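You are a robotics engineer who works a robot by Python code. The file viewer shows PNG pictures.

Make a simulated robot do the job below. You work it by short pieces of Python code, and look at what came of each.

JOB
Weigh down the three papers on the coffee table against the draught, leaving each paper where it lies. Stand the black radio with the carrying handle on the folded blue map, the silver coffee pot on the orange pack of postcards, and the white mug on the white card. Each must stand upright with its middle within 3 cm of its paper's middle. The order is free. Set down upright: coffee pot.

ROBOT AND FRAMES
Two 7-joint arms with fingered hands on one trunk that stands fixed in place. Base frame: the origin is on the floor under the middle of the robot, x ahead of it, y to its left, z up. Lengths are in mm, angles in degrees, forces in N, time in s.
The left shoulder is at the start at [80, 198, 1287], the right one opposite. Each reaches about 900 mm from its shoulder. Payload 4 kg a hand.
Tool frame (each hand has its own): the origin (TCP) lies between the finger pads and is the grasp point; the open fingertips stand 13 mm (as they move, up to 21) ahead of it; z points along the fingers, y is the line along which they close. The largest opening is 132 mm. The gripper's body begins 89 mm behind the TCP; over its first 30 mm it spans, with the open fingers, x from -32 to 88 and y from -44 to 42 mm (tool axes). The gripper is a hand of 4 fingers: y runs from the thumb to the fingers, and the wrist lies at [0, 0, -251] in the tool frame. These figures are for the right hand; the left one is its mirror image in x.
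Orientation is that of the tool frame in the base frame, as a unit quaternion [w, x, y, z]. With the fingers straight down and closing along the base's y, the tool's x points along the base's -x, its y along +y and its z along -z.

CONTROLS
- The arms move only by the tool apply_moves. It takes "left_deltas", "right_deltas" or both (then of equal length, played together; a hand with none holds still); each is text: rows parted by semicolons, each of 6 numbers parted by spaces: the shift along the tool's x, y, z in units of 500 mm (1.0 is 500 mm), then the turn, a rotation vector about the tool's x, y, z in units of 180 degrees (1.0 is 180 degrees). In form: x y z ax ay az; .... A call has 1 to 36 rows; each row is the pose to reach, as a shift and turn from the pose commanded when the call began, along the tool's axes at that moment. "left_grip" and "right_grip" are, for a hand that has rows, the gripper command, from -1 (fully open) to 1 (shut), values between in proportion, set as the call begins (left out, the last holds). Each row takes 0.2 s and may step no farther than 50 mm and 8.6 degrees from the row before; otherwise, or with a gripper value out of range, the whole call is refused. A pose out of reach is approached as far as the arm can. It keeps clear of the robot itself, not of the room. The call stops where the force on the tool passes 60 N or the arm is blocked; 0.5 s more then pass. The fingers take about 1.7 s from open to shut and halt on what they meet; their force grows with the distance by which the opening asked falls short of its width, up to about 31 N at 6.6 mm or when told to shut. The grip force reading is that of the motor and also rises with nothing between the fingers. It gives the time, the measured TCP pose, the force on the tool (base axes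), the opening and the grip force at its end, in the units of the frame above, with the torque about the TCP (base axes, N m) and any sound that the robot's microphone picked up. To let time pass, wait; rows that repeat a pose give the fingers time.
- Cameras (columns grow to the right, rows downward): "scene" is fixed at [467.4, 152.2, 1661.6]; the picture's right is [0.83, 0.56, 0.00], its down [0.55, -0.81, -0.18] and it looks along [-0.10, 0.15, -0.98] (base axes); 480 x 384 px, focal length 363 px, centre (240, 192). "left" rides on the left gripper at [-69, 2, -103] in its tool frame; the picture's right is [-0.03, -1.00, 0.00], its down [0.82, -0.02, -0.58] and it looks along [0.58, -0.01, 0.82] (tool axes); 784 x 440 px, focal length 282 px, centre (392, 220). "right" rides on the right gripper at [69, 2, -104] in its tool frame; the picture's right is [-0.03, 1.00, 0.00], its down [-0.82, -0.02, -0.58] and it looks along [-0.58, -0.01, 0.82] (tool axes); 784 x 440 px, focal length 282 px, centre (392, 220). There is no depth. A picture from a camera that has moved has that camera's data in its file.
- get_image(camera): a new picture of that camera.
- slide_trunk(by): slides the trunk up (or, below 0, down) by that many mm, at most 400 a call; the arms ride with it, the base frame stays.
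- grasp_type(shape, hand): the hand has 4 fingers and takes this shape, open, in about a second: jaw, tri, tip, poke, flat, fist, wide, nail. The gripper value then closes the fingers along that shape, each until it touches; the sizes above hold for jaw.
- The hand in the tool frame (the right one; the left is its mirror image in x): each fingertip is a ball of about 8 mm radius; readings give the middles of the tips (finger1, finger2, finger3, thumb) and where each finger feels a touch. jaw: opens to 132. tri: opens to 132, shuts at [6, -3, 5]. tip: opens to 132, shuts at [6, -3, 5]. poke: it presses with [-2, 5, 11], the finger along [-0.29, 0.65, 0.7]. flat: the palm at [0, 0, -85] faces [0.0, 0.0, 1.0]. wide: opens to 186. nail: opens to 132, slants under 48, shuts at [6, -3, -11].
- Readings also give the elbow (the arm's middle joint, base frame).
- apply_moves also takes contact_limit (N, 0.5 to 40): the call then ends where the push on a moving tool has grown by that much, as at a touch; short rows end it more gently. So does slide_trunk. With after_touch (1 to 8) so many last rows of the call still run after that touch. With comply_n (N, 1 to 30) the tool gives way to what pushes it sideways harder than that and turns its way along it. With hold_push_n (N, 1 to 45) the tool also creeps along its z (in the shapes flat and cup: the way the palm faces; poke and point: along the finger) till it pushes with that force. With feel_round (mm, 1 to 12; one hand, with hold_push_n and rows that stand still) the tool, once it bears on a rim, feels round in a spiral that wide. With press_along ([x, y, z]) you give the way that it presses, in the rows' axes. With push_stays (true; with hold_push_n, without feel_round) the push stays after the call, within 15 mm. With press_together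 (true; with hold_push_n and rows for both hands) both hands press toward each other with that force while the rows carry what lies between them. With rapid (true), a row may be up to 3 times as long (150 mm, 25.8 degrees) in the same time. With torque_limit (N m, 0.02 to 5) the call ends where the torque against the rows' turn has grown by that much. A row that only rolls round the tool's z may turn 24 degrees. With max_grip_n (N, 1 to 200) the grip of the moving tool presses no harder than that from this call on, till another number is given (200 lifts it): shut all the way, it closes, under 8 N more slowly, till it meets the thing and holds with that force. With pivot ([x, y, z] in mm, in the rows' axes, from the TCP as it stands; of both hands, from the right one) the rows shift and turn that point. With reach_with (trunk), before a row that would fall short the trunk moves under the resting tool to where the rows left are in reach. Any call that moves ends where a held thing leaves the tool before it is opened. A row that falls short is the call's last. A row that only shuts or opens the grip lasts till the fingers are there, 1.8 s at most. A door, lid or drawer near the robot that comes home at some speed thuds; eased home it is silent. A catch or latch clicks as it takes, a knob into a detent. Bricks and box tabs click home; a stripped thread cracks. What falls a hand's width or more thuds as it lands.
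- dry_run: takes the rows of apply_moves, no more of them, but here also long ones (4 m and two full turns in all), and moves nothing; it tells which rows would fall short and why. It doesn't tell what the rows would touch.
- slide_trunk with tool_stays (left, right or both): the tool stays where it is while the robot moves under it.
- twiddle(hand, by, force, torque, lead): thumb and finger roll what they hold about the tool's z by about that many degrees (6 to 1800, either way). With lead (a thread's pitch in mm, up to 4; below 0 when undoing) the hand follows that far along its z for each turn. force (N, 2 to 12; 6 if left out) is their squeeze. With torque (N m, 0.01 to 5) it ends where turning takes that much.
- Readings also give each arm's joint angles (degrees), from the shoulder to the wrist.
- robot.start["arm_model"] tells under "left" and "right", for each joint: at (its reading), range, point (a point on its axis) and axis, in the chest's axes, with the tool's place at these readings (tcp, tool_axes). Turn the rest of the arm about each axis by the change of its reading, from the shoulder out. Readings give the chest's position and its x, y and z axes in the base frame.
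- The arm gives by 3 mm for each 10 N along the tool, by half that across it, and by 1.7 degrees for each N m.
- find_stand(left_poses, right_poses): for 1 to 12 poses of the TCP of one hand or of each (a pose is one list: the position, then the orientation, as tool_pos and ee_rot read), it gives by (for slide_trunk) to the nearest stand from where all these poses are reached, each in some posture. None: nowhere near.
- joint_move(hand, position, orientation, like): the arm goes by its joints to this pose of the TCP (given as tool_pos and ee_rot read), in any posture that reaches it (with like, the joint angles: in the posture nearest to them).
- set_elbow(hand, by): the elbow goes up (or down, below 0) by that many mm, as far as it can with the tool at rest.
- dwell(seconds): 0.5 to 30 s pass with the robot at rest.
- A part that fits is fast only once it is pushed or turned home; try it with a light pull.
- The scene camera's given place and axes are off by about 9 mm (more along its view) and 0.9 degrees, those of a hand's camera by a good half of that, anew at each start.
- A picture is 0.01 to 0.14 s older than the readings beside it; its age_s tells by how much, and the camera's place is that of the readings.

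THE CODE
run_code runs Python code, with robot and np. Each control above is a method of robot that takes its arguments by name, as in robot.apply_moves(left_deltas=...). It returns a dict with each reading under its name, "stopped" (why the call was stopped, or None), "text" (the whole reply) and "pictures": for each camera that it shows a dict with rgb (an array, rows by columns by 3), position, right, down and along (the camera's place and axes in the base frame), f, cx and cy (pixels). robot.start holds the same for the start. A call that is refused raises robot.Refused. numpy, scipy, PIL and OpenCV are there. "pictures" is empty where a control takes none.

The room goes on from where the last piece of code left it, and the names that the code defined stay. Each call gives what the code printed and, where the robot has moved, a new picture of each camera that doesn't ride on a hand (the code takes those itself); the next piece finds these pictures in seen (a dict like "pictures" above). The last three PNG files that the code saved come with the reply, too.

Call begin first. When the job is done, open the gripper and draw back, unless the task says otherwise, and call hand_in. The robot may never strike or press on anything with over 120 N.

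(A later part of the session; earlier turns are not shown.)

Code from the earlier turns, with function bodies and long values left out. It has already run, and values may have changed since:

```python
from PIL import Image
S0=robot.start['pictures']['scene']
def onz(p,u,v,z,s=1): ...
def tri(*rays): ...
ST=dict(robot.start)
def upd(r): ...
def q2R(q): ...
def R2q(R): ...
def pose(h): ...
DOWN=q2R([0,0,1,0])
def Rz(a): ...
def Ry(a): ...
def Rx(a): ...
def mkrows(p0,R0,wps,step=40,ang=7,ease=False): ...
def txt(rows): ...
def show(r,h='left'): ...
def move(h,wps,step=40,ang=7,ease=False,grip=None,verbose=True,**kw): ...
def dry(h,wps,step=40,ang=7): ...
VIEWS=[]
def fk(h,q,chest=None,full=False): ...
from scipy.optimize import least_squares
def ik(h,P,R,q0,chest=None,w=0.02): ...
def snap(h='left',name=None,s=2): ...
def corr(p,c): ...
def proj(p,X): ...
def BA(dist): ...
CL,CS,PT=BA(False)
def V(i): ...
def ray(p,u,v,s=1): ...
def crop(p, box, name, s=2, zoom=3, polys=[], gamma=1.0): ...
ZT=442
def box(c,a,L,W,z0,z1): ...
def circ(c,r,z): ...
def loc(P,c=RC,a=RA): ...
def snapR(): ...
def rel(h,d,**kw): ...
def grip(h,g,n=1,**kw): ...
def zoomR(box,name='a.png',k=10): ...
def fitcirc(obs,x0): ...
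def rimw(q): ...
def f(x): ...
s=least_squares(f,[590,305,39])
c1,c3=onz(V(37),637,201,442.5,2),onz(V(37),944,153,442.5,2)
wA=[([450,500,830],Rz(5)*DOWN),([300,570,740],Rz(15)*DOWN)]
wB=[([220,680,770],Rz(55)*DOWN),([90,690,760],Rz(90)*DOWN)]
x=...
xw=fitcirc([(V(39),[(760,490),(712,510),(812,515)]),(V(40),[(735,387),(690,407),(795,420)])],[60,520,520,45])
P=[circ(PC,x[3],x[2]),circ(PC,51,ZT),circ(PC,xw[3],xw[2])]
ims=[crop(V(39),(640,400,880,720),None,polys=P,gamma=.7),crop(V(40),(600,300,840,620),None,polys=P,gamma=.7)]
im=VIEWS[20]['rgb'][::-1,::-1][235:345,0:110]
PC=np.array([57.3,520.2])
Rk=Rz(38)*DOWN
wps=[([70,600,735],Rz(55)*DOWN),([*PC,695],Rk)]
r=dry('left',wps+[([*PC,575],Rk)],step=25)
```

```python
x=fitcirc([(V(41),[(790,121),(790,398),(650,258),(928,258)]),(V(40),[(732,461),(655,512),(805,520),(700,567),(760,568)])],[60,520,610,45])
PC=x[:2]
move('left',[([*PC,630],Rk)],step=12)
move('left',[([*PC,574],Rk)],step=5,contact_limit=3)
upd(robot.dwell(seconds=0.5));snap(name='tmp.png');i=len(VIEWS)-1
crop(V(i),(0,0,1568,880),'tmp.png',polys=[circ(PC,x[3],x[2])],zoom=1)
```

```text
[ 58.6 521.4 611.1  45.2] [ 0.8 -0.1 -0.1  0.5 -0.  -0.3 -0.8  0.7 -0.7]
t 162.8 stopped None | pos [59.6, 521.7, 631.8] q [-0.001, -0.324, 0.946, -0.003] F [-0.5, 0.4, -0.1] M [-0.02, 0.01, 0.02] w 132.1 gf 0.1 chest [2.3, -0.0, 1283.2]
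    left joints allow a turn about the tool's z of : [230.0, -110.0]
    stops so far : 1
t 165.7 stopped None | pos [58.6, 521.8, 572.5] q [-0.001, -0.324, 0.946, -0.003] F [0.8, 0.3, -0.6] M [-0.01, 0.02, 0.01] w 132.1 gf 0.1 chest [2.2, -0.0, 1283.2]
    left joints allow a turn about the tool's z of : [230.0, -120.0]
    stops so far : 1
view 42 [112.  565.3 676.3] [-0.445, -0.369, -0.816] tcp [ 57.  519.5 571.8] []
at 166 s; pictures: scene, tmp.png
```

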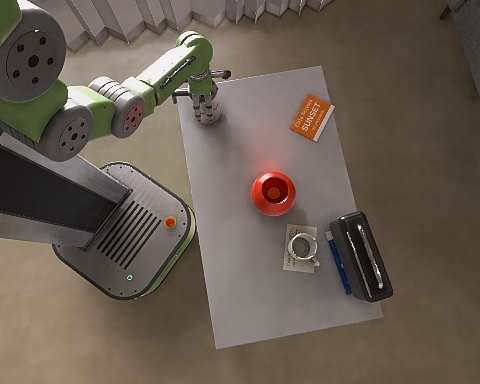

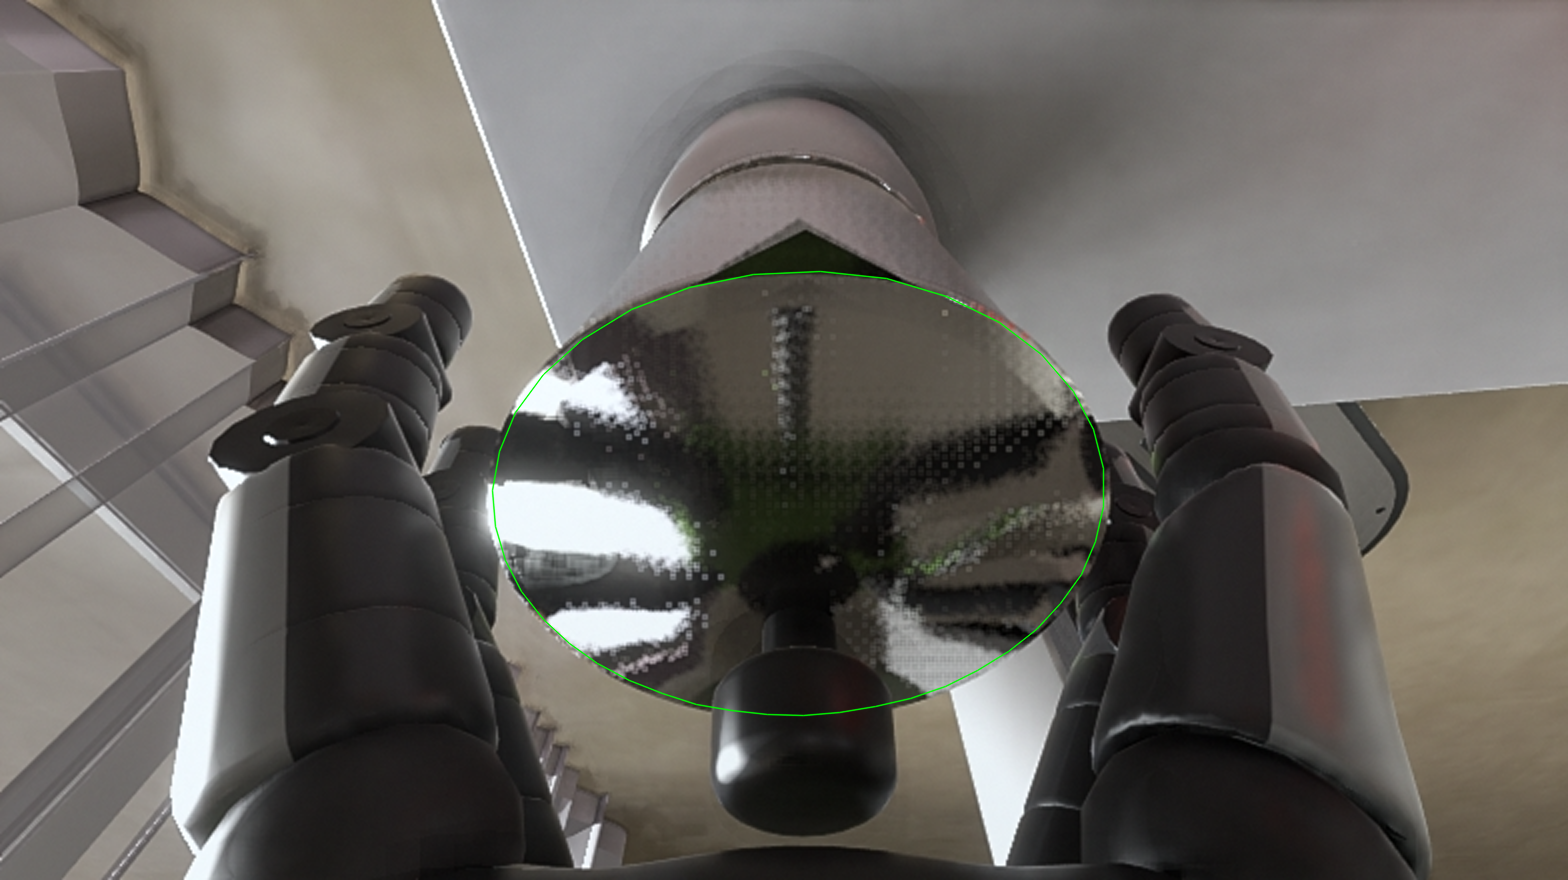

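```python
rel('left',[1.2,1.2,0],step=2)
grip('left',-0.6,max_grip_n=200)
r=grip('left',1,n=6)
a=snap(name='a.png')
GP,GR=pose('left')
if len(r.get('left_touch',[]))==4:
    rel('left',[0,0,15],step=2)
    r=upd(robot.dwell(seconds=1));show(r)
    b=snap(name='b.png')
```

```text
t 166.8 stopped None | pos [58.9, 522.1, 573.6] q [-0.001, -0.324, 0.946, -0.002] F [-0.3, 0.7, -0.3] M [-0.02, 0.01, 0.0] w 132.1 gf 0.0 chest [2.3, 0.1, 1283.2]
    left joints allow a turn about the tool's z of : [230.0, -120.0]
    stops so far : 1
t 168.3 stopped None | pos [59.4, 521.8, 573.6] q [-0.001, -0.324, 0.946, -0.003] F [-0.4, 0.8, 0.3] M [-0.02, -0.04, -0.03] w 101.0 gf 0.1 chest [2.2, -0.0, 1283.2]
    left_mean force : [0.11, 0.06, -0.19]
    right_mean force : [0.01, -0.12, 0.02]
    left joints allow a turn about the tool's z of : [230.0, -120.0]
    stops so far : 1
[[-18.5, 60.2, 5.1], [17.7, 61.0, 4.6], [18.2, -61.0, 4.8], [-18.1, -61.2, 5.9]]
t 171.2 stopped None | pos [61.0, 522.0, 571.0] q [-0.001, -0.322, 0.947, -0.001] F [0.0, -0.4, 0.0] M [0.11, 0.09, -0.01] w 69.5 gf 31.2 chest [2.3, 0.2, 1283.2]
    left_mean force : [-0.28, 0.22, -0.08]
    left_touch : [[-16.8, 36.1, 4.8], [16.8, 40.2, 4.7], [15.5, -41.1, 4.3], [-16.9, -37.8, 4.8]]
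    right_mean force : [0.0, -0.09, -0.02]
    left joints allow a turn about the tool's z of : [230.0, -120.0]
    stops so far : 1
[[-18.0, 42.0, 4.9], [17.7, 44.0, 4.9], [18.3, -44.6, 4.3], [-18.7, -43.3, 4.7]]
view 43 [115. 568. 675.] [-0.448, -0.366, -0.816] tcp [ 61. 522. 571.] []
t 173.3 stopped None | pos [59.9, 522.6, 588.6] q [0.0, -0.325, 0.946, -0.002] F [-0.6, 0.8, -4.2] M [0.02, -0.02, -0.01] w 69.5 gf 31.3 chest [0.4, 1.3, 1282.4]
    left_touch : [[-17.0, 36.9, 4.6], [16.9, 39.9, 5.2], [17.1, -40.4, 5.4], [-16.8, -38.7, 4.9]]
    left joints allow a turn about the tool's z of : [230.0, -110.0]
    stops so far : 1
t 174.3 stopped None | pos [59.9, 522.3, 588.3] q [0.0, -0.325, 0.946, -0.002] F [-0.6, -0.1, -5.6] M [0.03, -0.02, 0.02] w 69.5 gf 30.6 chest [0.4, 1.4, 1282.4]
    left_mean force : [-0.14, 0.01, -4.83]
    left_touch : [[-17.3, 36.9, 4.8], [17.7, 40.1, 5.6], [16.1, -41.5, 5.0], [-17.5, -39.1, 5.2]]
    right_mean force : [-0.4, 0.06, 0.02]
    stops so far : 1
view 44 [114.3 567.3 692.2] [-0.445, -0.369, -0.816] tcp [ 59.9 522.3 588.3] []
at 174 s; pictures: scene, a.png, b.png
```

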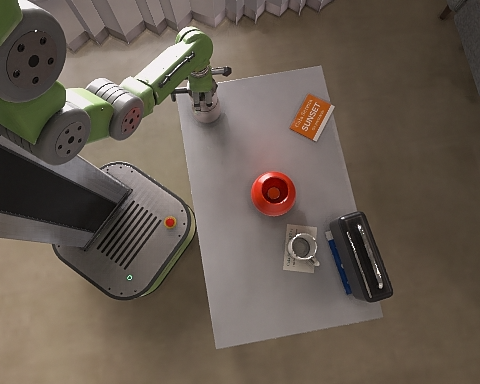

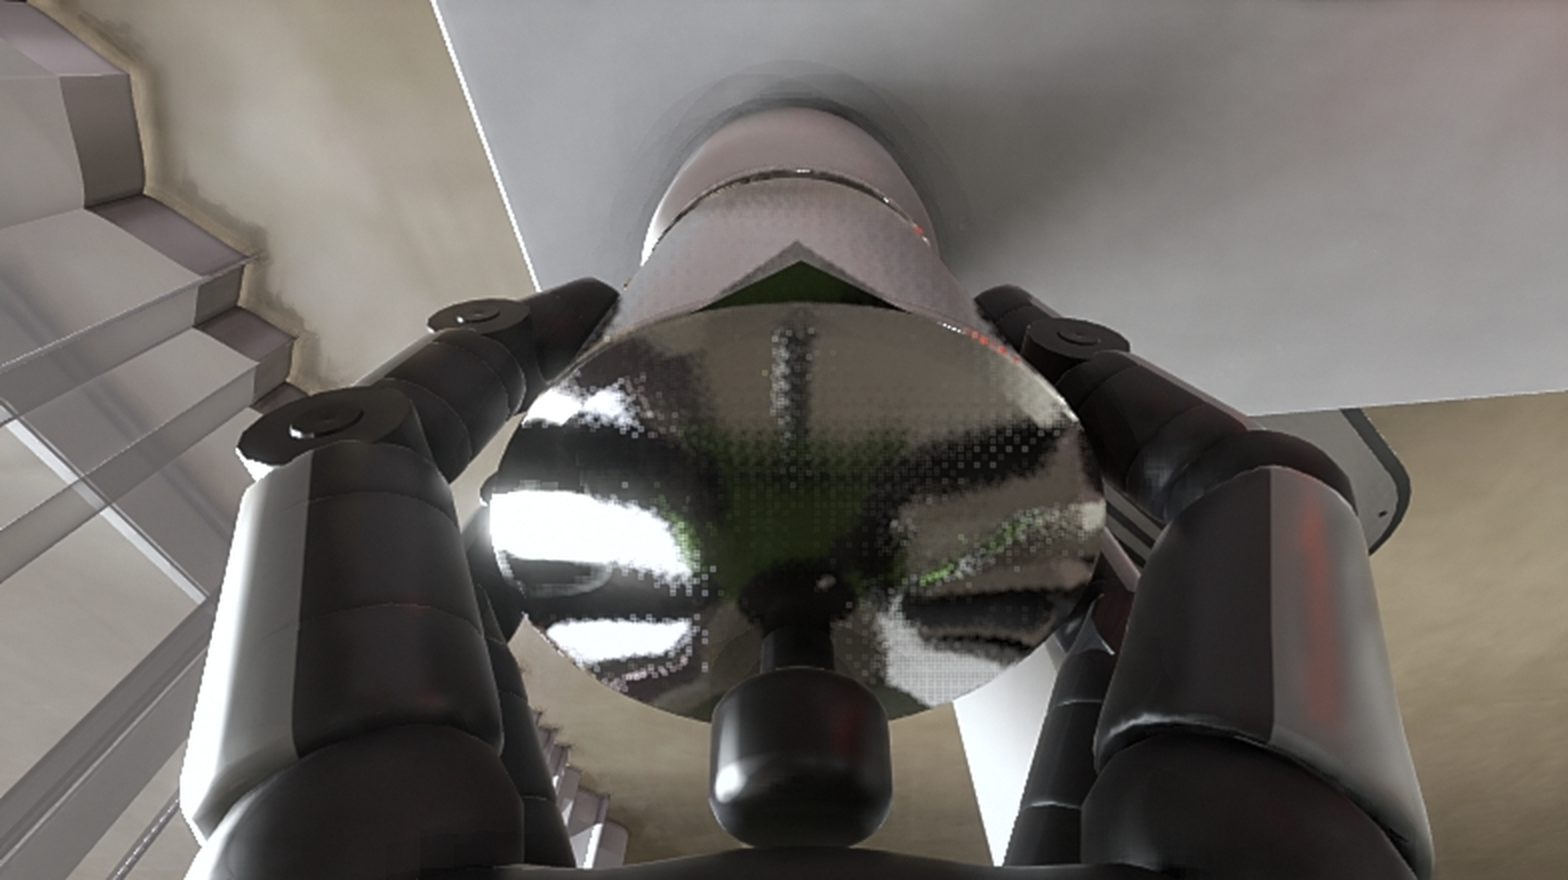

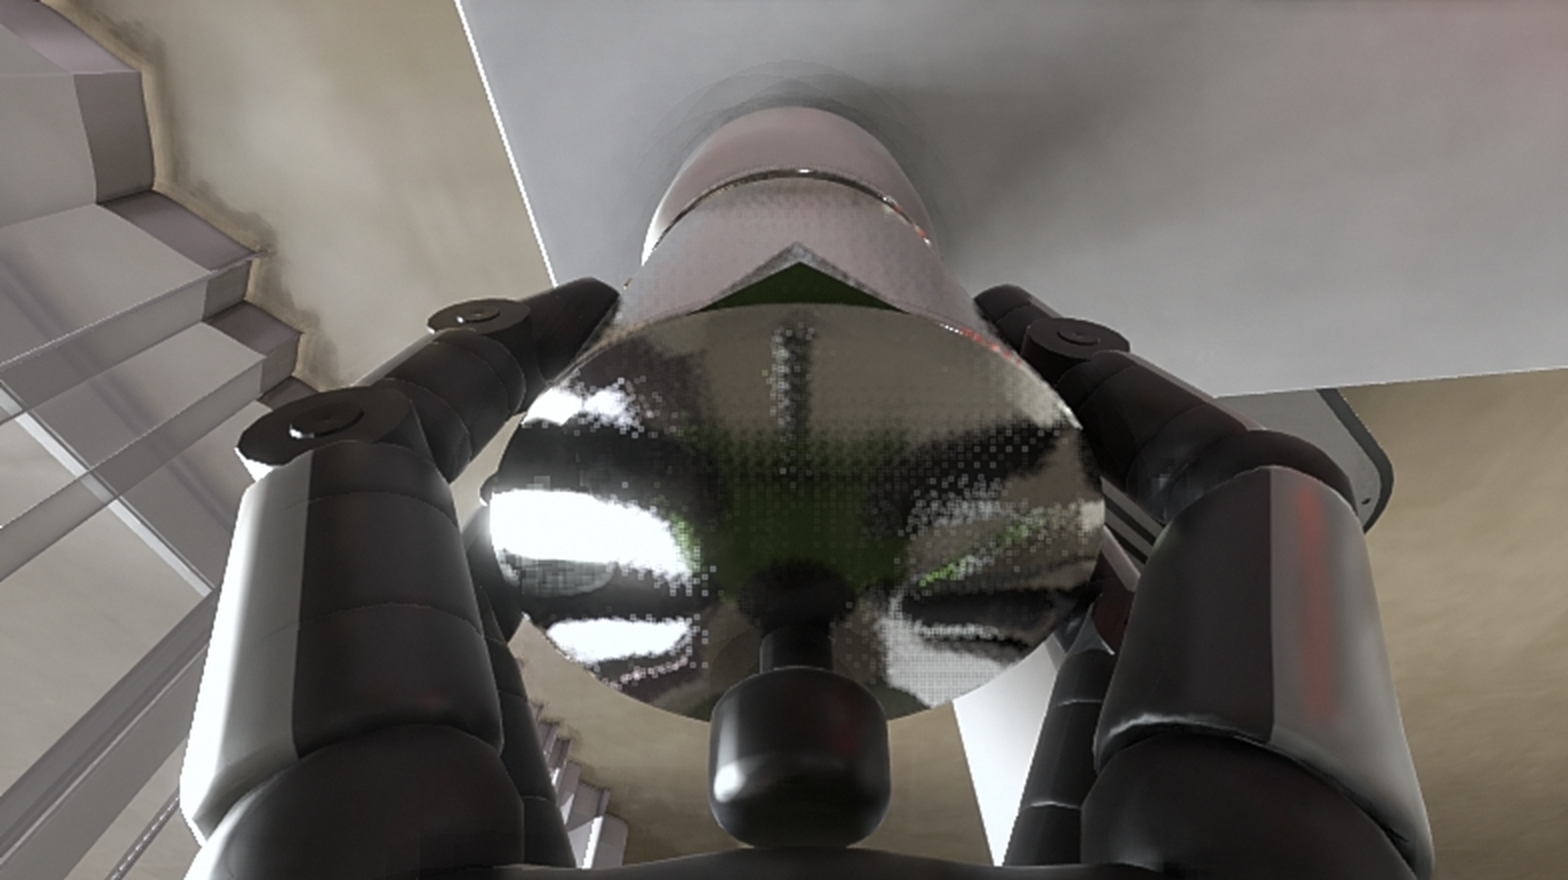

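```python
def ok(r): return r.get('stopped') is None
def stage(P,by):
    r=dry('left',[(P,GR)],step=15)
    if 'every row' not in r['text']: return False
    r=move('left',[(P,GR)],step=15,ease=True);print(ST['left_joint angles'])
    if not ok(r): return False
    if by:
        r=upd(robot.slide_trunk(by=by));show(r)
    return ok(r) and len(r.get('left_touch',[]))==4
rel('left',[0,0,25],step=5)
g=stage([175,585,705],-95)
if g: g=stage([260,635,720],-110)
snap(name='a.png')
```

```text
t 175.8 stopped None | pos [60.9, 522.2, 613.4] q [0.0, -0.325, 0.946, -0.002] F [-0.6, 0.6, -4.1] M [0.02, -0.01, 0.0] w 69.5 gf 31.0 chest [0.4, 1.2, 1282.4]
    left_touch : [[-16.9, 37.1, 4.9], [17.1, 40.5, 5.2], [15.9, -40.9, 5.4], [-17.1, -39.2, 5.0]]
    left joints allow a turn about the tool's z of : [230.0, -110.0]
    stops so far : 1
every row is in reach
left fingertips at the last pose, as now bent (base frame): [[163.0, 627.0, 699.0], [133.0, 608.0, 699.0], [187.0, 537.0, 699.0], [215.0, 562.0, 699.0]]
t 180.0 stopped None | pos [174.4, 586.4, 703.3] q [-0.001, -0.325, 0.946, 0.003] F [0.0, 0.6, -4.2] M [-0.02, -0.02, -0.02] w 69.6 gf 31.4 chest [1.6, 0.7, 1279.3]
    left_touch : [[-16.9, 36.7, 5.5], [17.5, 40.8, 5.1], [17.0, -40.6, 5.4], [-17.4, -39.6, 4.6]]
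    left joints allow a turn about the tool's z of : [260.0, -90.0]
    stops so far : 1
[76.4, -14.0, 54.5, 45.5, 32.3, -103.8, 83.9]
t 181.7 stopped None | pos [173.7, 585.0, 608.6] q [-0.001, -0.325, 0.946, 0.003] F [0.1, 0.8, -4.6] M [0.01, -0.04, -0.01] w 69.5 gf 30.8 chest [1.0, -0.8, 1186.4]
    left_touch : [[-16.4, 36.9, 4.1], [17.2, 40.8, 4.7], [17.2, -40.7, 4.7], [-17.1, -39.3, 5.1]]
    stops so far : 1
every row is in reach
left fingertips at the last pose, as now bent (base frame): [[250.0, 678.0, 715.0], [219.0, 658.0, 715.0], [273.0, 588.0, 715.0], [301.0, 612.0, 715.0]]
t 186.2 stopped None | pos [260.8, 635.3, 717.7] q [-0.002, -0.32, 0.947, -0.003] F [0.3, 0.0, -4.7] M [0.0, -0.04, -0.02] w 69.5 gf 30.9 chest [1.9, 0.9, 1186.5]
    left_touch : [[-17.1, 36.8, 5.4], [17.5, 39.7, 4.5], [17.7, -41.2, 5.1], [-17.3, -39.3, 5.4]]
    left joints allow a turn about the tool's z of : [280.0, -80.0]
    stops so far : 1
[67.8, 0.3, 62.3, 33.9, 40.6, -119.3, 99.9]
t 188.0 stopped None | pos [259.1, 634.3, 609.7] q [-0.002, -0.32, 0.947, -0.003] F [0.0, 0.7, -4.1] M [0.0, -0.01, 0.01] w 69.5 gf 30.6 chest [0.8, -0.5, 1076.1]
    left_touch : [[-16.9, 37.5, 5.1], [16.9, 40.0, 5.4], [16.9, -41.4, 4.7], [-17.1, -38.7, 4.9]]
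    stops so far : 1
view 45 [314.3 677.8 711.9] [-0.453, -0.367, -0.812] tcp [259.1 634.3 609.7] []
at 188 s; pictures: scene, a.png
```

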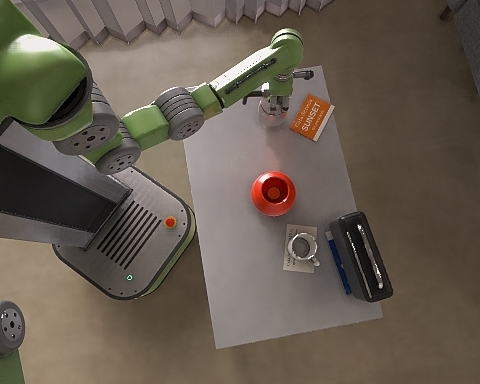

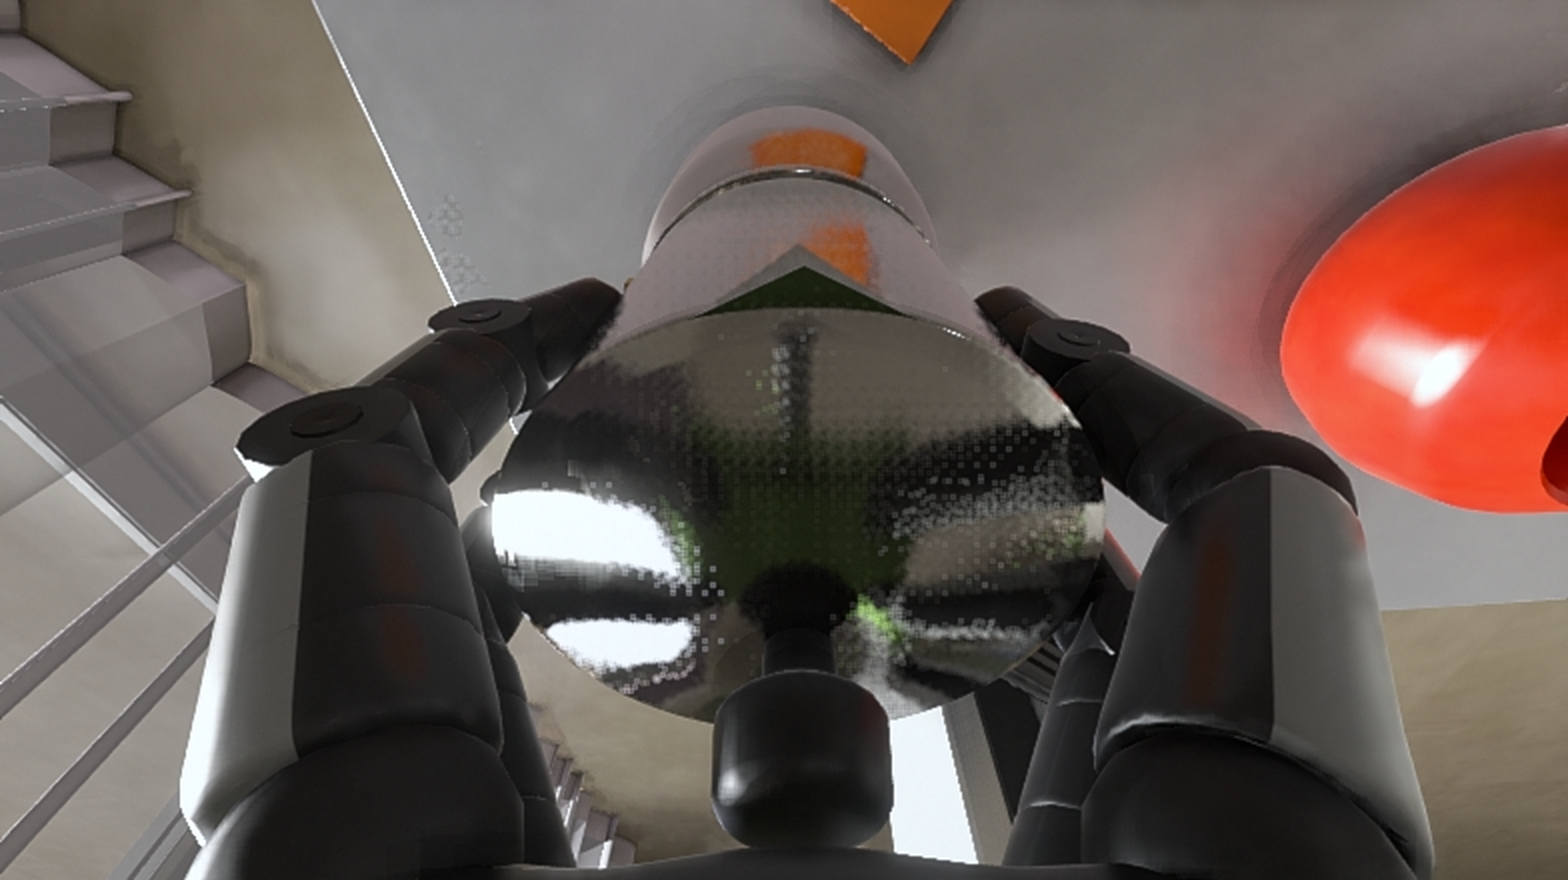

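```python
print(onz(V(45),908,63,446,2))
POST=np.array([378.5,715.5]);hd=np.array([np.cos(np.radians(38)),np.sin(np.radians(38))])
TP=POST+hd*(3+2.5)
g=stage([325,675,725],-115)
if g:
    r=dry('left',[([*TP,605],GR),([*TP,568],GR)],step=10)
    if 'every row' in r['text']:
        move('left',[([*TP,602],GR)],step=12,ease=True);print(ST['left_joint angles'])
upd(robot.dwell(seconds=0.5));snap(name='a.png');snapR()
```

```text
[333.9 633.6 446. ]
every row is in reach
left fingertips at the last pose, as now bent (base frame): [[315.0, 719.0, 720.0], [284.0, 699.0, 719.0], [339.0, 629.0, 720.0], [367.0, 653.0, 720.0]]
t 191.7 stopped None | pos [325.6, 676.3, 723.6] q [0.0, -0.32, 0.948, -0.002] F [0.4, 0.3, -4.9] M [-0.02, 0.0, 0.0] w 69.5 gf 30.6 chest [2.9, -0.6, 1075.6]
    left_touch : [[-16.7, 36.8, 3.6], [17.1, 40.4, 5.1], [17.0, -41.1, 4.7], [-16.0, -39.5, 5.2]]
    left joints allow a turn about the tool's z of : [310.0, -60.0]
    stops so far : 1
[63.1, 21.0, 63.5, 19.1, 47.5, -130.3, 111.4]
t 193.6 stopped None | pos [324.2, 675.9, 609.2] q [0.001, -0.32, 0.948, -0.002] F [-0.6, 0.5, -4.0] M [-0.02, -0.04, 0.03] w 69.5 gf 31.2 chest [2.5, 1.4, 961.1]
    left_touch : [[-16.8, 37.3, 3.5], [16.5, 40.0, 4.5], [17.4, -40.5, 4.8], [-16.4, -39.4, 5.8]]
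    stops so far : 1
every row is in reach
left fingertips at the last pose, as now bent (base frame): [[373.0, 762.0, 562.0], [343.0, 743.0, 563.0], [397.0, 672.0, 562.0], [424.0, 696.0, 562.0]]
t 196.5 stopped None | pos [386.3, 718.5, 600.2] q [-0.002, -0.324, 0.946, 0.001] F [0.4, -0.4, -4.1] M [0.0, 0.0, 0.02] w 69.5 gf 30.5 chest [3.0, 1.7, 961.0]
    left_touch : [[-16.9, 37.7, 4.2], [16.9, 40.3, 4.5], [17.3, -41.5, 4.5], [-15.7, -39.9, 5.8]]
    left joints allow a turn about the tool's z of : [290.0, -60.0]
    stops so far : 1
[59.6, 47.2, 34.1, 14.6, 39.6, -118.0, 107.9]
view 46 [439.6 762.2 703.4] [-0.451, -0.364, -0.815] tcp [386.3 718.5 600.2] []
view 47 [ 522.4 -443.5  760.3] [0.391, 0.92, 0.007] tcp [ 570.6 -328.8  759.9] []
at 197 s; pictures: scene, a.png, v47.png
```

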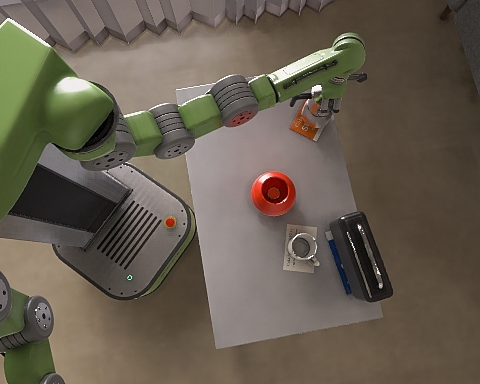

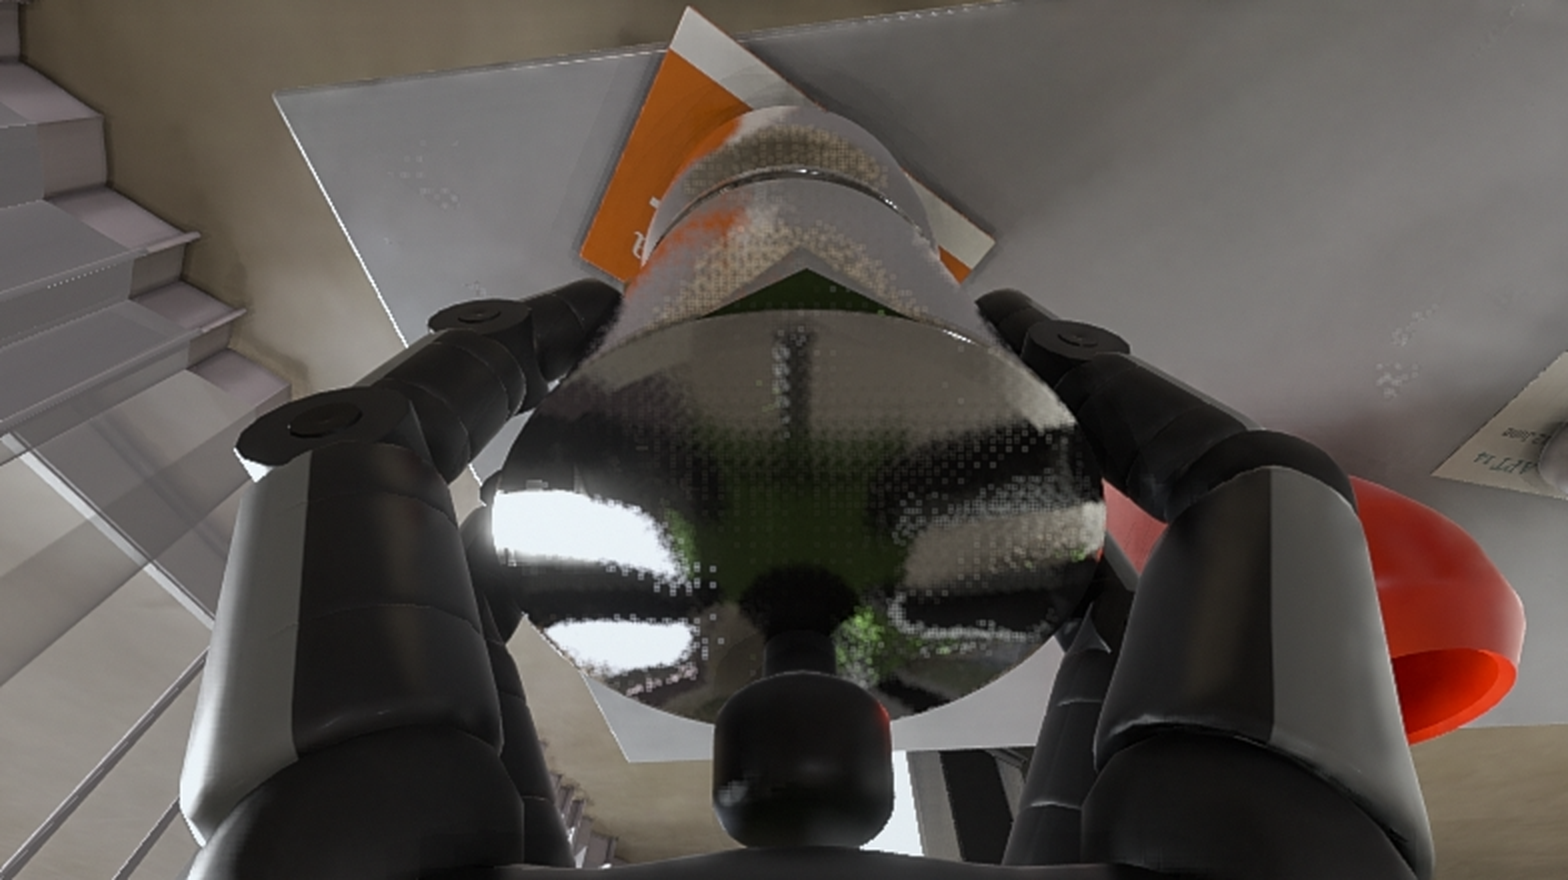

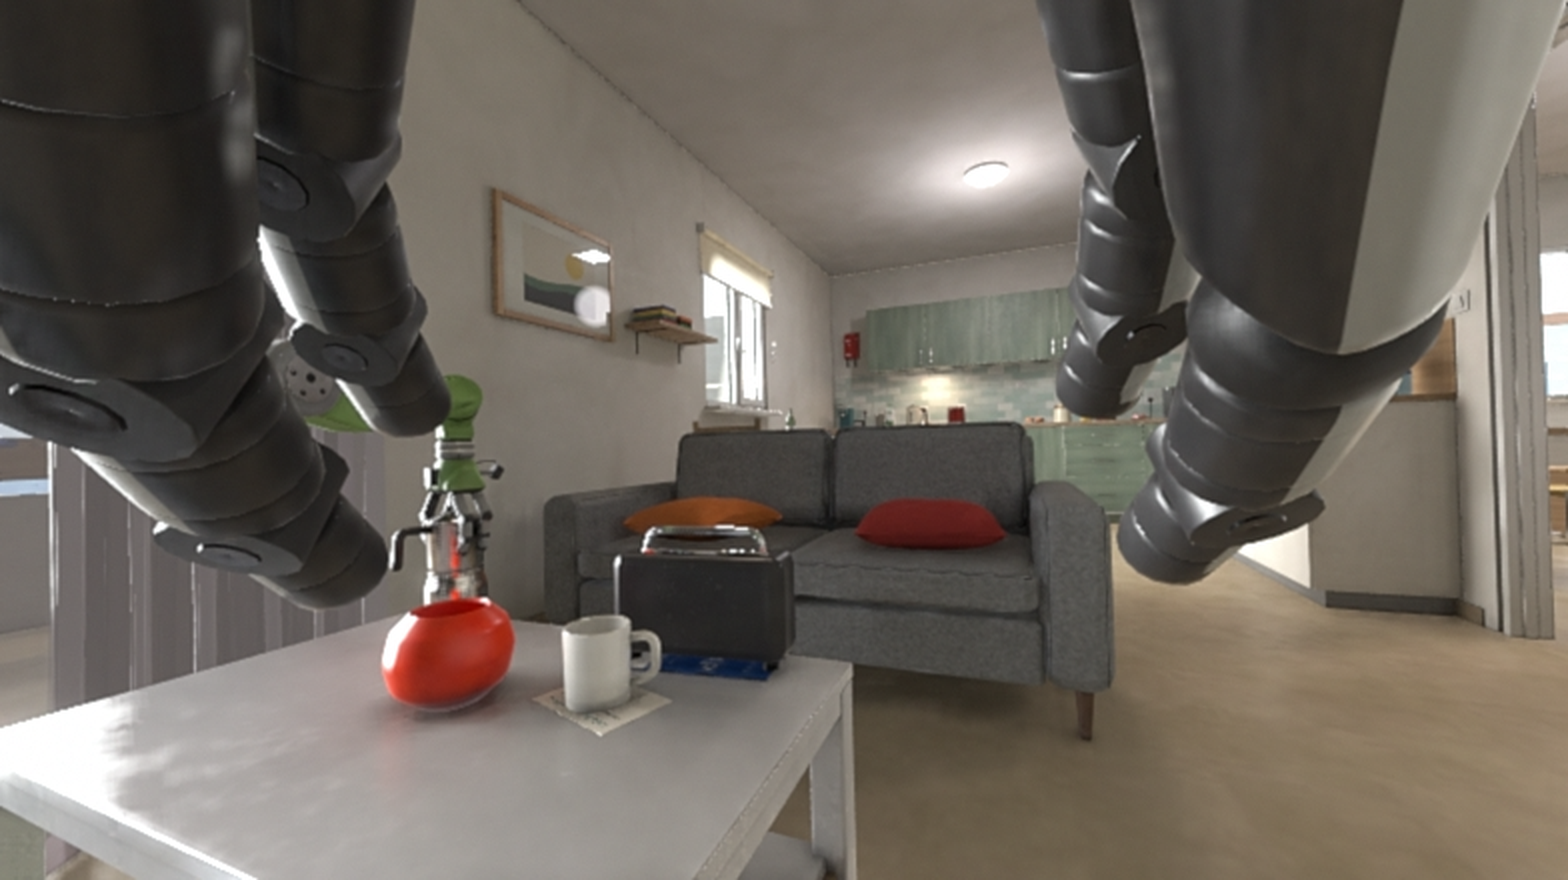

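```python
p1,p3,p4=[onz(V(46),u,v,446,2) for u,v in((580,256),(995,241),(688,6))];print(p1,p3,p4,(p1+p3)/2)
p,R=pose('left')
def f(x): return [np.linalg.norm(onz(V(46),u,v,x[2],2)[:2]-x[:2])-45.2 for u,v in [(800,309),(492,520),(1105,520),(712,720),(892,719)]]
s=least_squares(f,[p[0],p[1],p[2]+40]);print('lid',s.x,R.inv().apply(s.x-p))
d=((p1+p3)/2)[:2]+2.5*hd-s.x[:2];print(d)
move('left',[(p+np.r_[d,-12],GR)],step=3)
rel('left',[0,0,-20],step=1.5,contact_limit=3)
r=upd(robot.dwell(seconds=0.6));print(r['left_tool_pos'],r['left_mean force'],r['left_moment'])
for i in range(5):
    if r['left_mean force'][2]>-0.8:break
    rel('left',[0,0,-0.8],step=1,verbose=False)
    r=upd(robot.dwell(seconds=0.5));print(r['left_tool_pos'],r['left_mean force'],r['left_moment'])
snap(name='a.png')
```

```text
[315.7 782.9 446. ] [437.3 644.8 446. ] [420.5 794.8 446. ] [376.5 713.9 446. ]
lid [383.2 716.7 639.6] [  3.7   0.6 -39.4]
[-4.7 -1.3]
t 198.7 stopped None | pos [380.0, 716.7, 588.8] q [-0.002, -0.32, 0.947, -0.003] F [-0.7, -0.3, -4.9] M [0.02, 0.0, -0.01] w 69.5 gf 30.8 chest [3.0, 1.7, 961.0]
    left_touch : [[-17.4, 36.1, 4.8], [17.0, 39.6, 4.8], [17.2, -40.9, 5.5], [-15.7, -39.4, 4.8]]
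    left joints allow a turn about the tool's z of : [290.0, -70.0]
    stops so far : 1
t 201.6 stopped stopped in row 12 (left hand): the force on the tool changed by as much as was asked; the commanded pose now lies on the row's line, as far along as the tool got | pos [380.6, 717.7, 575.3] q [-0.002, -0.32, 0.947, -0.003] F [0.5, 0.5, -3.4] M [0.02, 0.02, 0.02] w 69.5 gf 31.0 chest [2.9, 1.5, 961.0]
    left_touch : [[-17.6, 37.0, 3.9], [17.0, 40.0, 3.9], [16.9, -40.7, 5.0], [-15.4, -38.4, 4.8]]
    left joints allow a turn about the tool's z of : [280.0, -70.0]
    stops so far : 1
    stopped in row 12 (left hand) : the force on the tool changed by as much as was asked; the commanded pose now lies on the row's line, as far along as the tool got
[380.7, 717.8, 575.3] [-0.25, -0.24, -4.06] [-0.02, -0.01, 0.01]
[378.7, 717.3, 576.2] [0.18, 0.38, -2.62] [0.02, -0.01, 0.02]
[378.6, 717.4, 576.1] [0.35, 0.18, -0.23] [-0.01, 0.0, 0.0]
view 48 [433.4 761.7 679.4] [-0.451, -0.366, -0.814] tcp [378.6 717.4 576.1] []
at 205 s; pictures: scene, a.png
```

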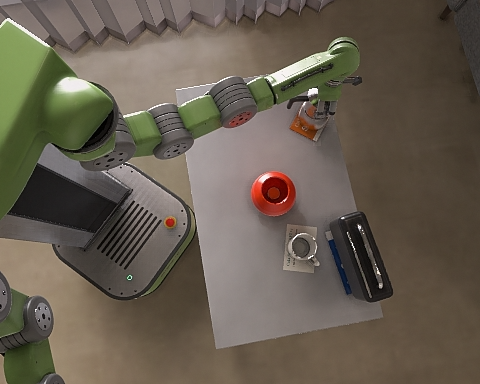

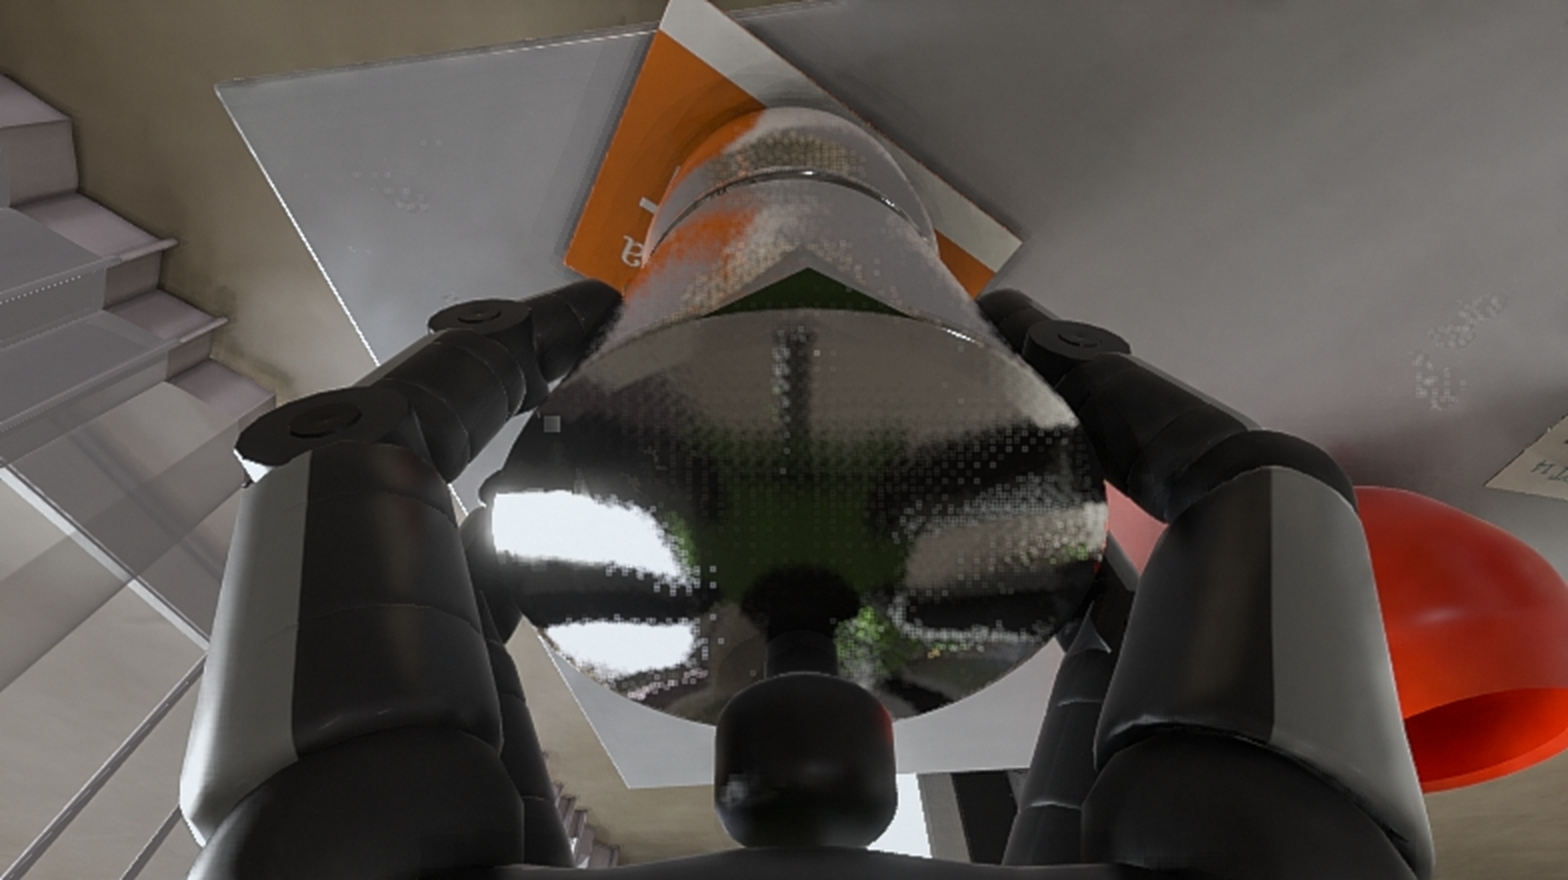

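```python
grip('left',-0.6,n=2)
grip('left',-1,n=2)
p,R=pose('left')
move('left',[(p+[0,0,60],R)],step=8,contact_limit=3)
move('left',[(p+[0,0,140],R)],step=20)
upd(robot.dwell(seconds=0.5));snap(name='a.png')
```

```text
t 207.2 stopped None | pos [379.0, 718.2, 577.3] q [-0.002, -0.32, 0.947, -0.003] F [-0.6, -0.6, -0.8] M [0.01, -0.01, -0.02] w 104.7 gf 0.0 chest [2.6, 1.1, 961.1]
    left_mean force : [0.12, -0.37, -0.97]
    right_mean force : [-0.09, -0.04, 0.02]
    left joints allow a turn about the tool's z of : [280.0, -70.0]
    stops so far : 1
[[-18.4, 59.8, 4.4], [18.1, 61.0, 4.3], [17.7, -60.7, 4.7], [-18.9, -61.6, 5.2]]
t 208.4 stopped None | pos [379.0, 718.2, 577.4] q [-0.002, -0.32, 0.947, -0.003] F [0.2, 0.1, 1.0] M [-0.04, 0.01, 0.0] w 130.8 gf 0.1 chest [2.6, 1.1, 961.1]
    left_mean force : [0.06, 0.03, -0.18]
    right_mean force : [0.12, 0.06, -0.03]
    left joints allow a turn about the tool's z of : [280.0, -70.0]
    stops so far : 1
[[-17.1, 74.8, 4.9], [18.5, 73.6, 4.8], [18.6, -74.0, 5.4], [-18.9, -73.4, 5.3]]
t 211.2 stopped None | pos [380.6, 717.8, 634.3] q [-0.001, -0.32, 0.947, -0.003] F [-0.1, 0.4, -1.5] M [-0.02, -0.03, -0.03] w 130.8 gf 0.1 chest [2.5, 0.3, 956.6]
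    left joints allow a turn about the tool's z of : [290.0, -60.0]
    stops so far : 1
t 212.6 stopped None | pos [379.2, 717.6, 718.0] q [-0.001, -0.32, 0.947, -0.003] F [0.1, 0.6, -0.1] M [0.02, 0.04, 0.0] w 130.9 gf 0.1 chest [2.2, 0.3, 947.9]
    left joints allow a turn about the tool's z of : [310.0, -50.0]
    stops so far : 1
view 49 [434.7 761.7 820.6] [-0.451, -0.368, -0.813] tcp [379.9 717.3 716.6] []
at 213 s; pictures: scene, a.png
```

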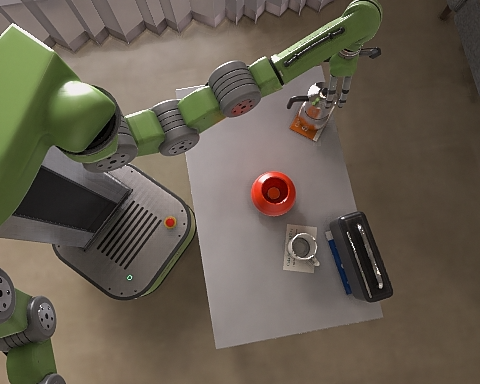

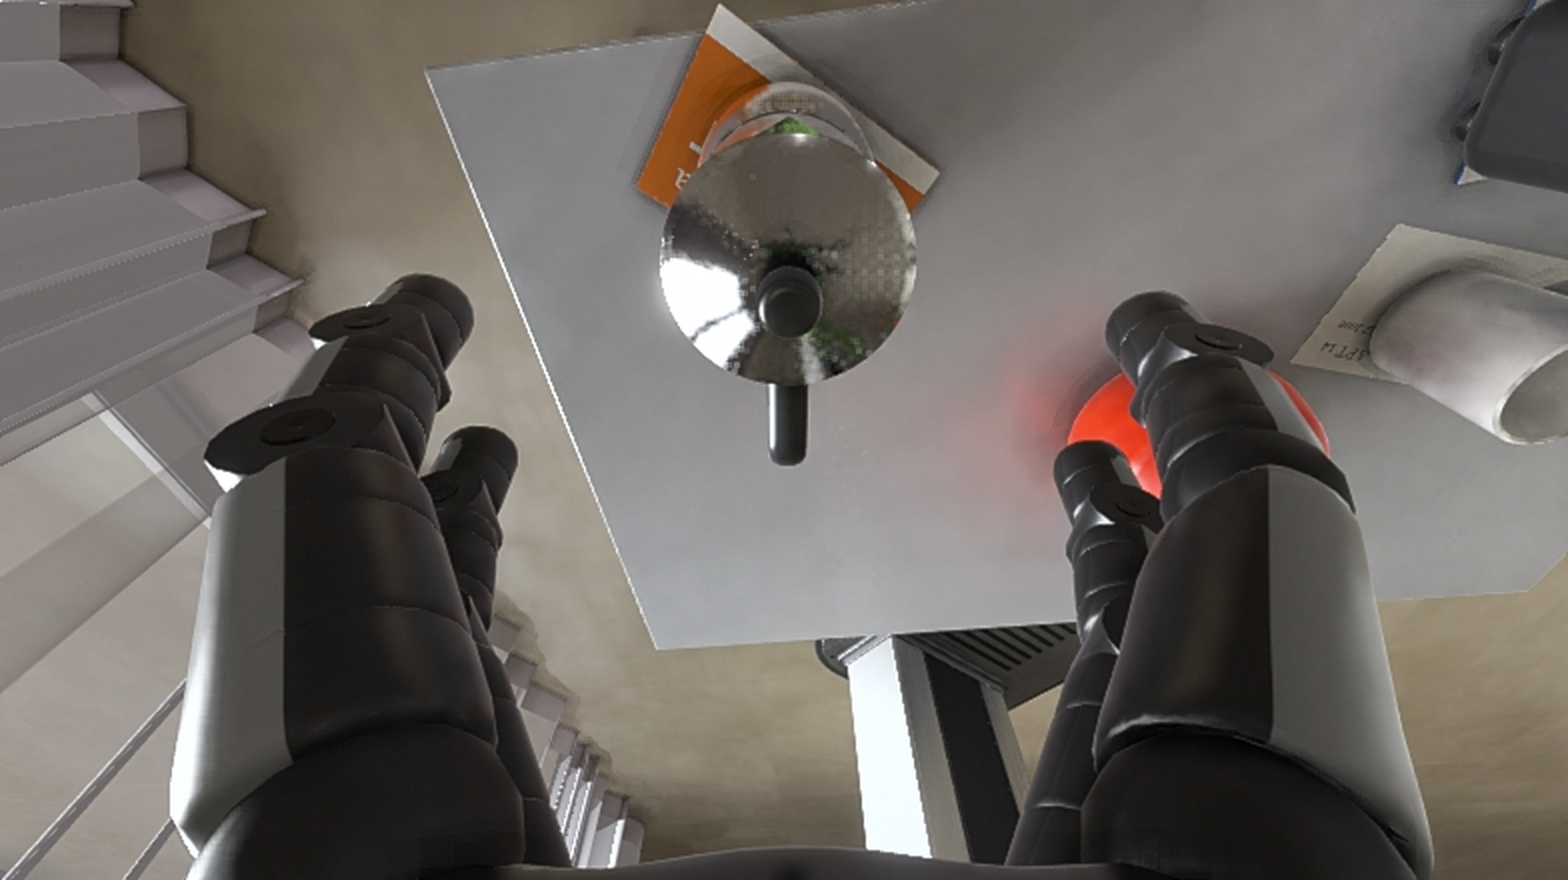

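```python
def f(x): return [np.linalg.norm(onz(V(49),u,v,615,2)[:2]-x[:2])-x[2] for u,v in [(790,133),(790,385),(660,260),(917,260)]]
s=least_squares(f,[378,715,45]);p1,p3=[onz(V(49),u,v,446,2) for u,v in((636,187),(940,174))];print('pot',s.x,'pack',(p1+p3)/2,p1,p3)
r=upd(robot.slide_trunk(by=330));show(r)
wps=[([170,690,930],Rz(45)*Ry(-10)*DOWN)]
r=dry('left',wps)
if 'every row' in r['text']: move('left',wps,step=30)
r=upd(robot.dwell(seconds=4));show(r)
sc=robot.get_image(camera='scene')['pictures']['scene'];SC=corr(sc,CS)
polys=[[PT[k+str(i)] for i in(1,2,3,4,1)] for k in 'PMC']+[circ((420.8,396.9),46,559)]
a=crop(corr(S0,CS),(510,150,1260,1080),None,s=3,zoom=1,polys=polys,gamma=.8);b=crop(SC,(510,150,1260,1080),None,s=3,zoom=1,polys=polys,gamma=.8)
Image.fromarray(np.hstack([a,b])).save('final.png')
```

```text
pot [377.4 714.9  45.9] pack [377.7 713.3 446. ] [317.2 783.  446. ] [438.2 643.6 446. ]
t 218.0 stopped None | pos [379.7, 718.1, 1045.3] q [-0.002, -0.32, 0.947, -0.003] F [-0.4, 0.7, 0.6] M [0.03, 0.03, 0.01] w 130.9 gf 0.0 chest [2.5, 0.9, 1273.3]
    stops so far : 1
every row is in reach
left fingertips at the last pose, as now bent (base frame): [[131.0, 755.0, 930.0], [106.0, 729.0, 923.0], [211.0, 625.0, 923.0], [237.0, 651.0, 929.0]]
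t 220.3 stopped None | pos [171.3, 687.8, 931.4] q [0.082, -0.382, 0.92, 0.032] F [-0.5, 0.2, -0.9] M [-0.01, -0.01, -0.03] w 130.9 gf 0.1 chest [1.6, 0.7, 1262.9]
    left joints allow a turn about the tool's z of : [300.0, -80.0]
    stops so far : 1
t 224.3 stopped None | pos [171.8, 688.0, 931.8] q [0.081, -0.382, 0.92, 0.032] F [0.2, -0.5, 0.5] M [-0.02, 0.0, 0.01] w 130.9 gf 0.1 chest [2.0, 0.8, 1262.9]
    left_mean force : [-0.06, 0.08, 0.02]
    right_mean force : [-0.05, -0.05, 0.04]
    stops so far : 1
at 224 s; pictures: scene, final.png
```

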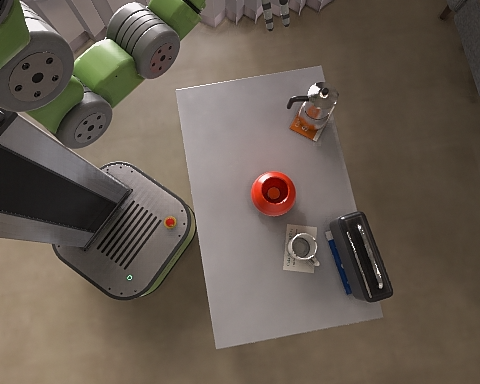

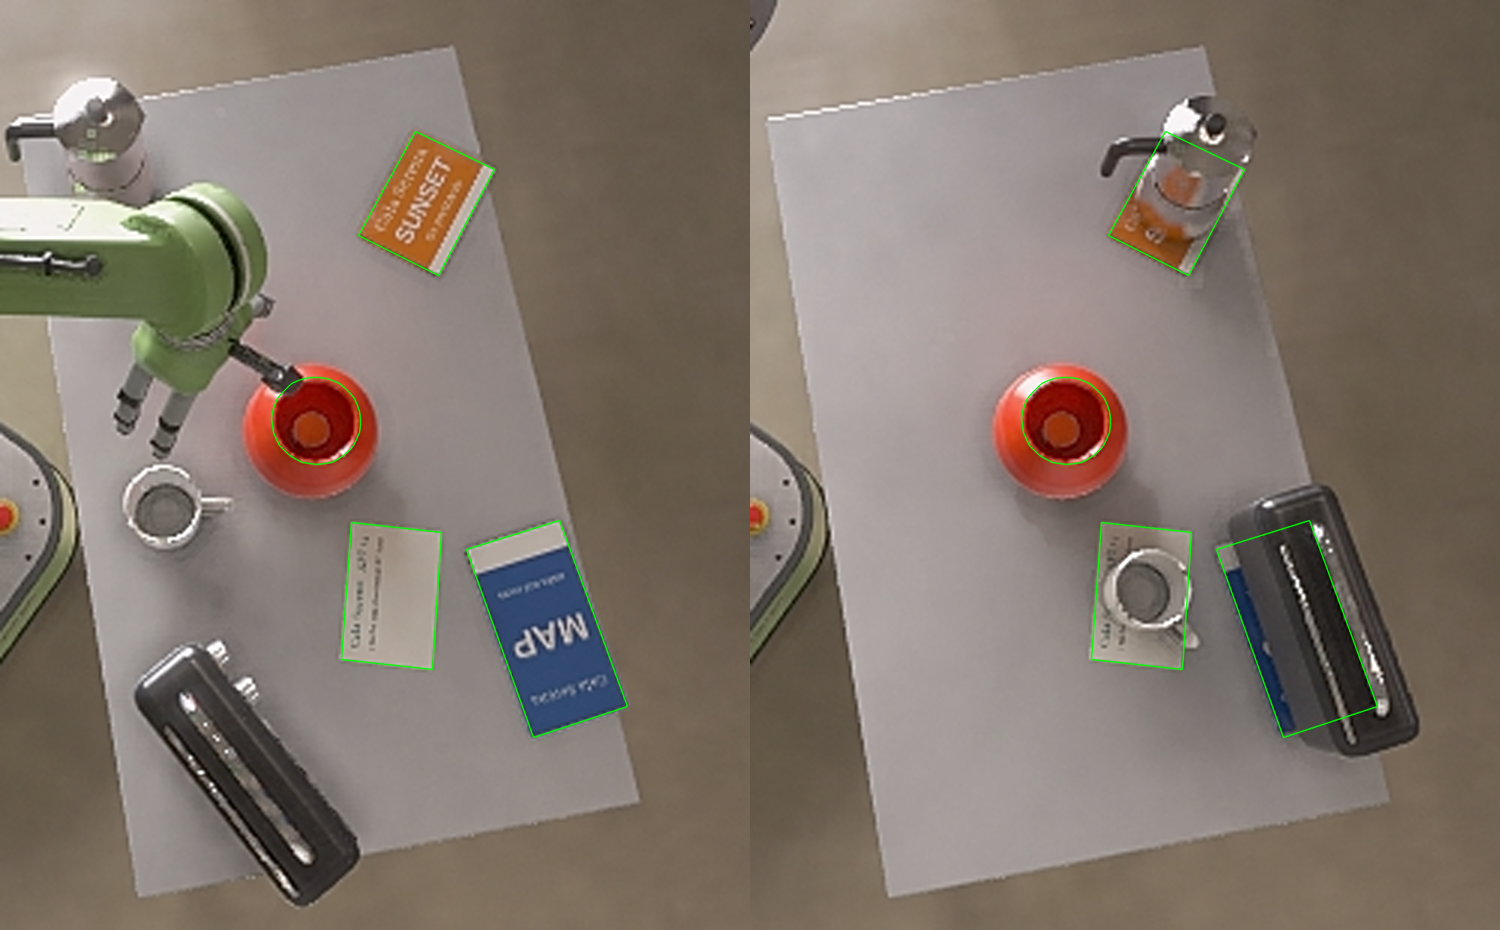

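Request:
hand_in()

```text
Handed in.
```

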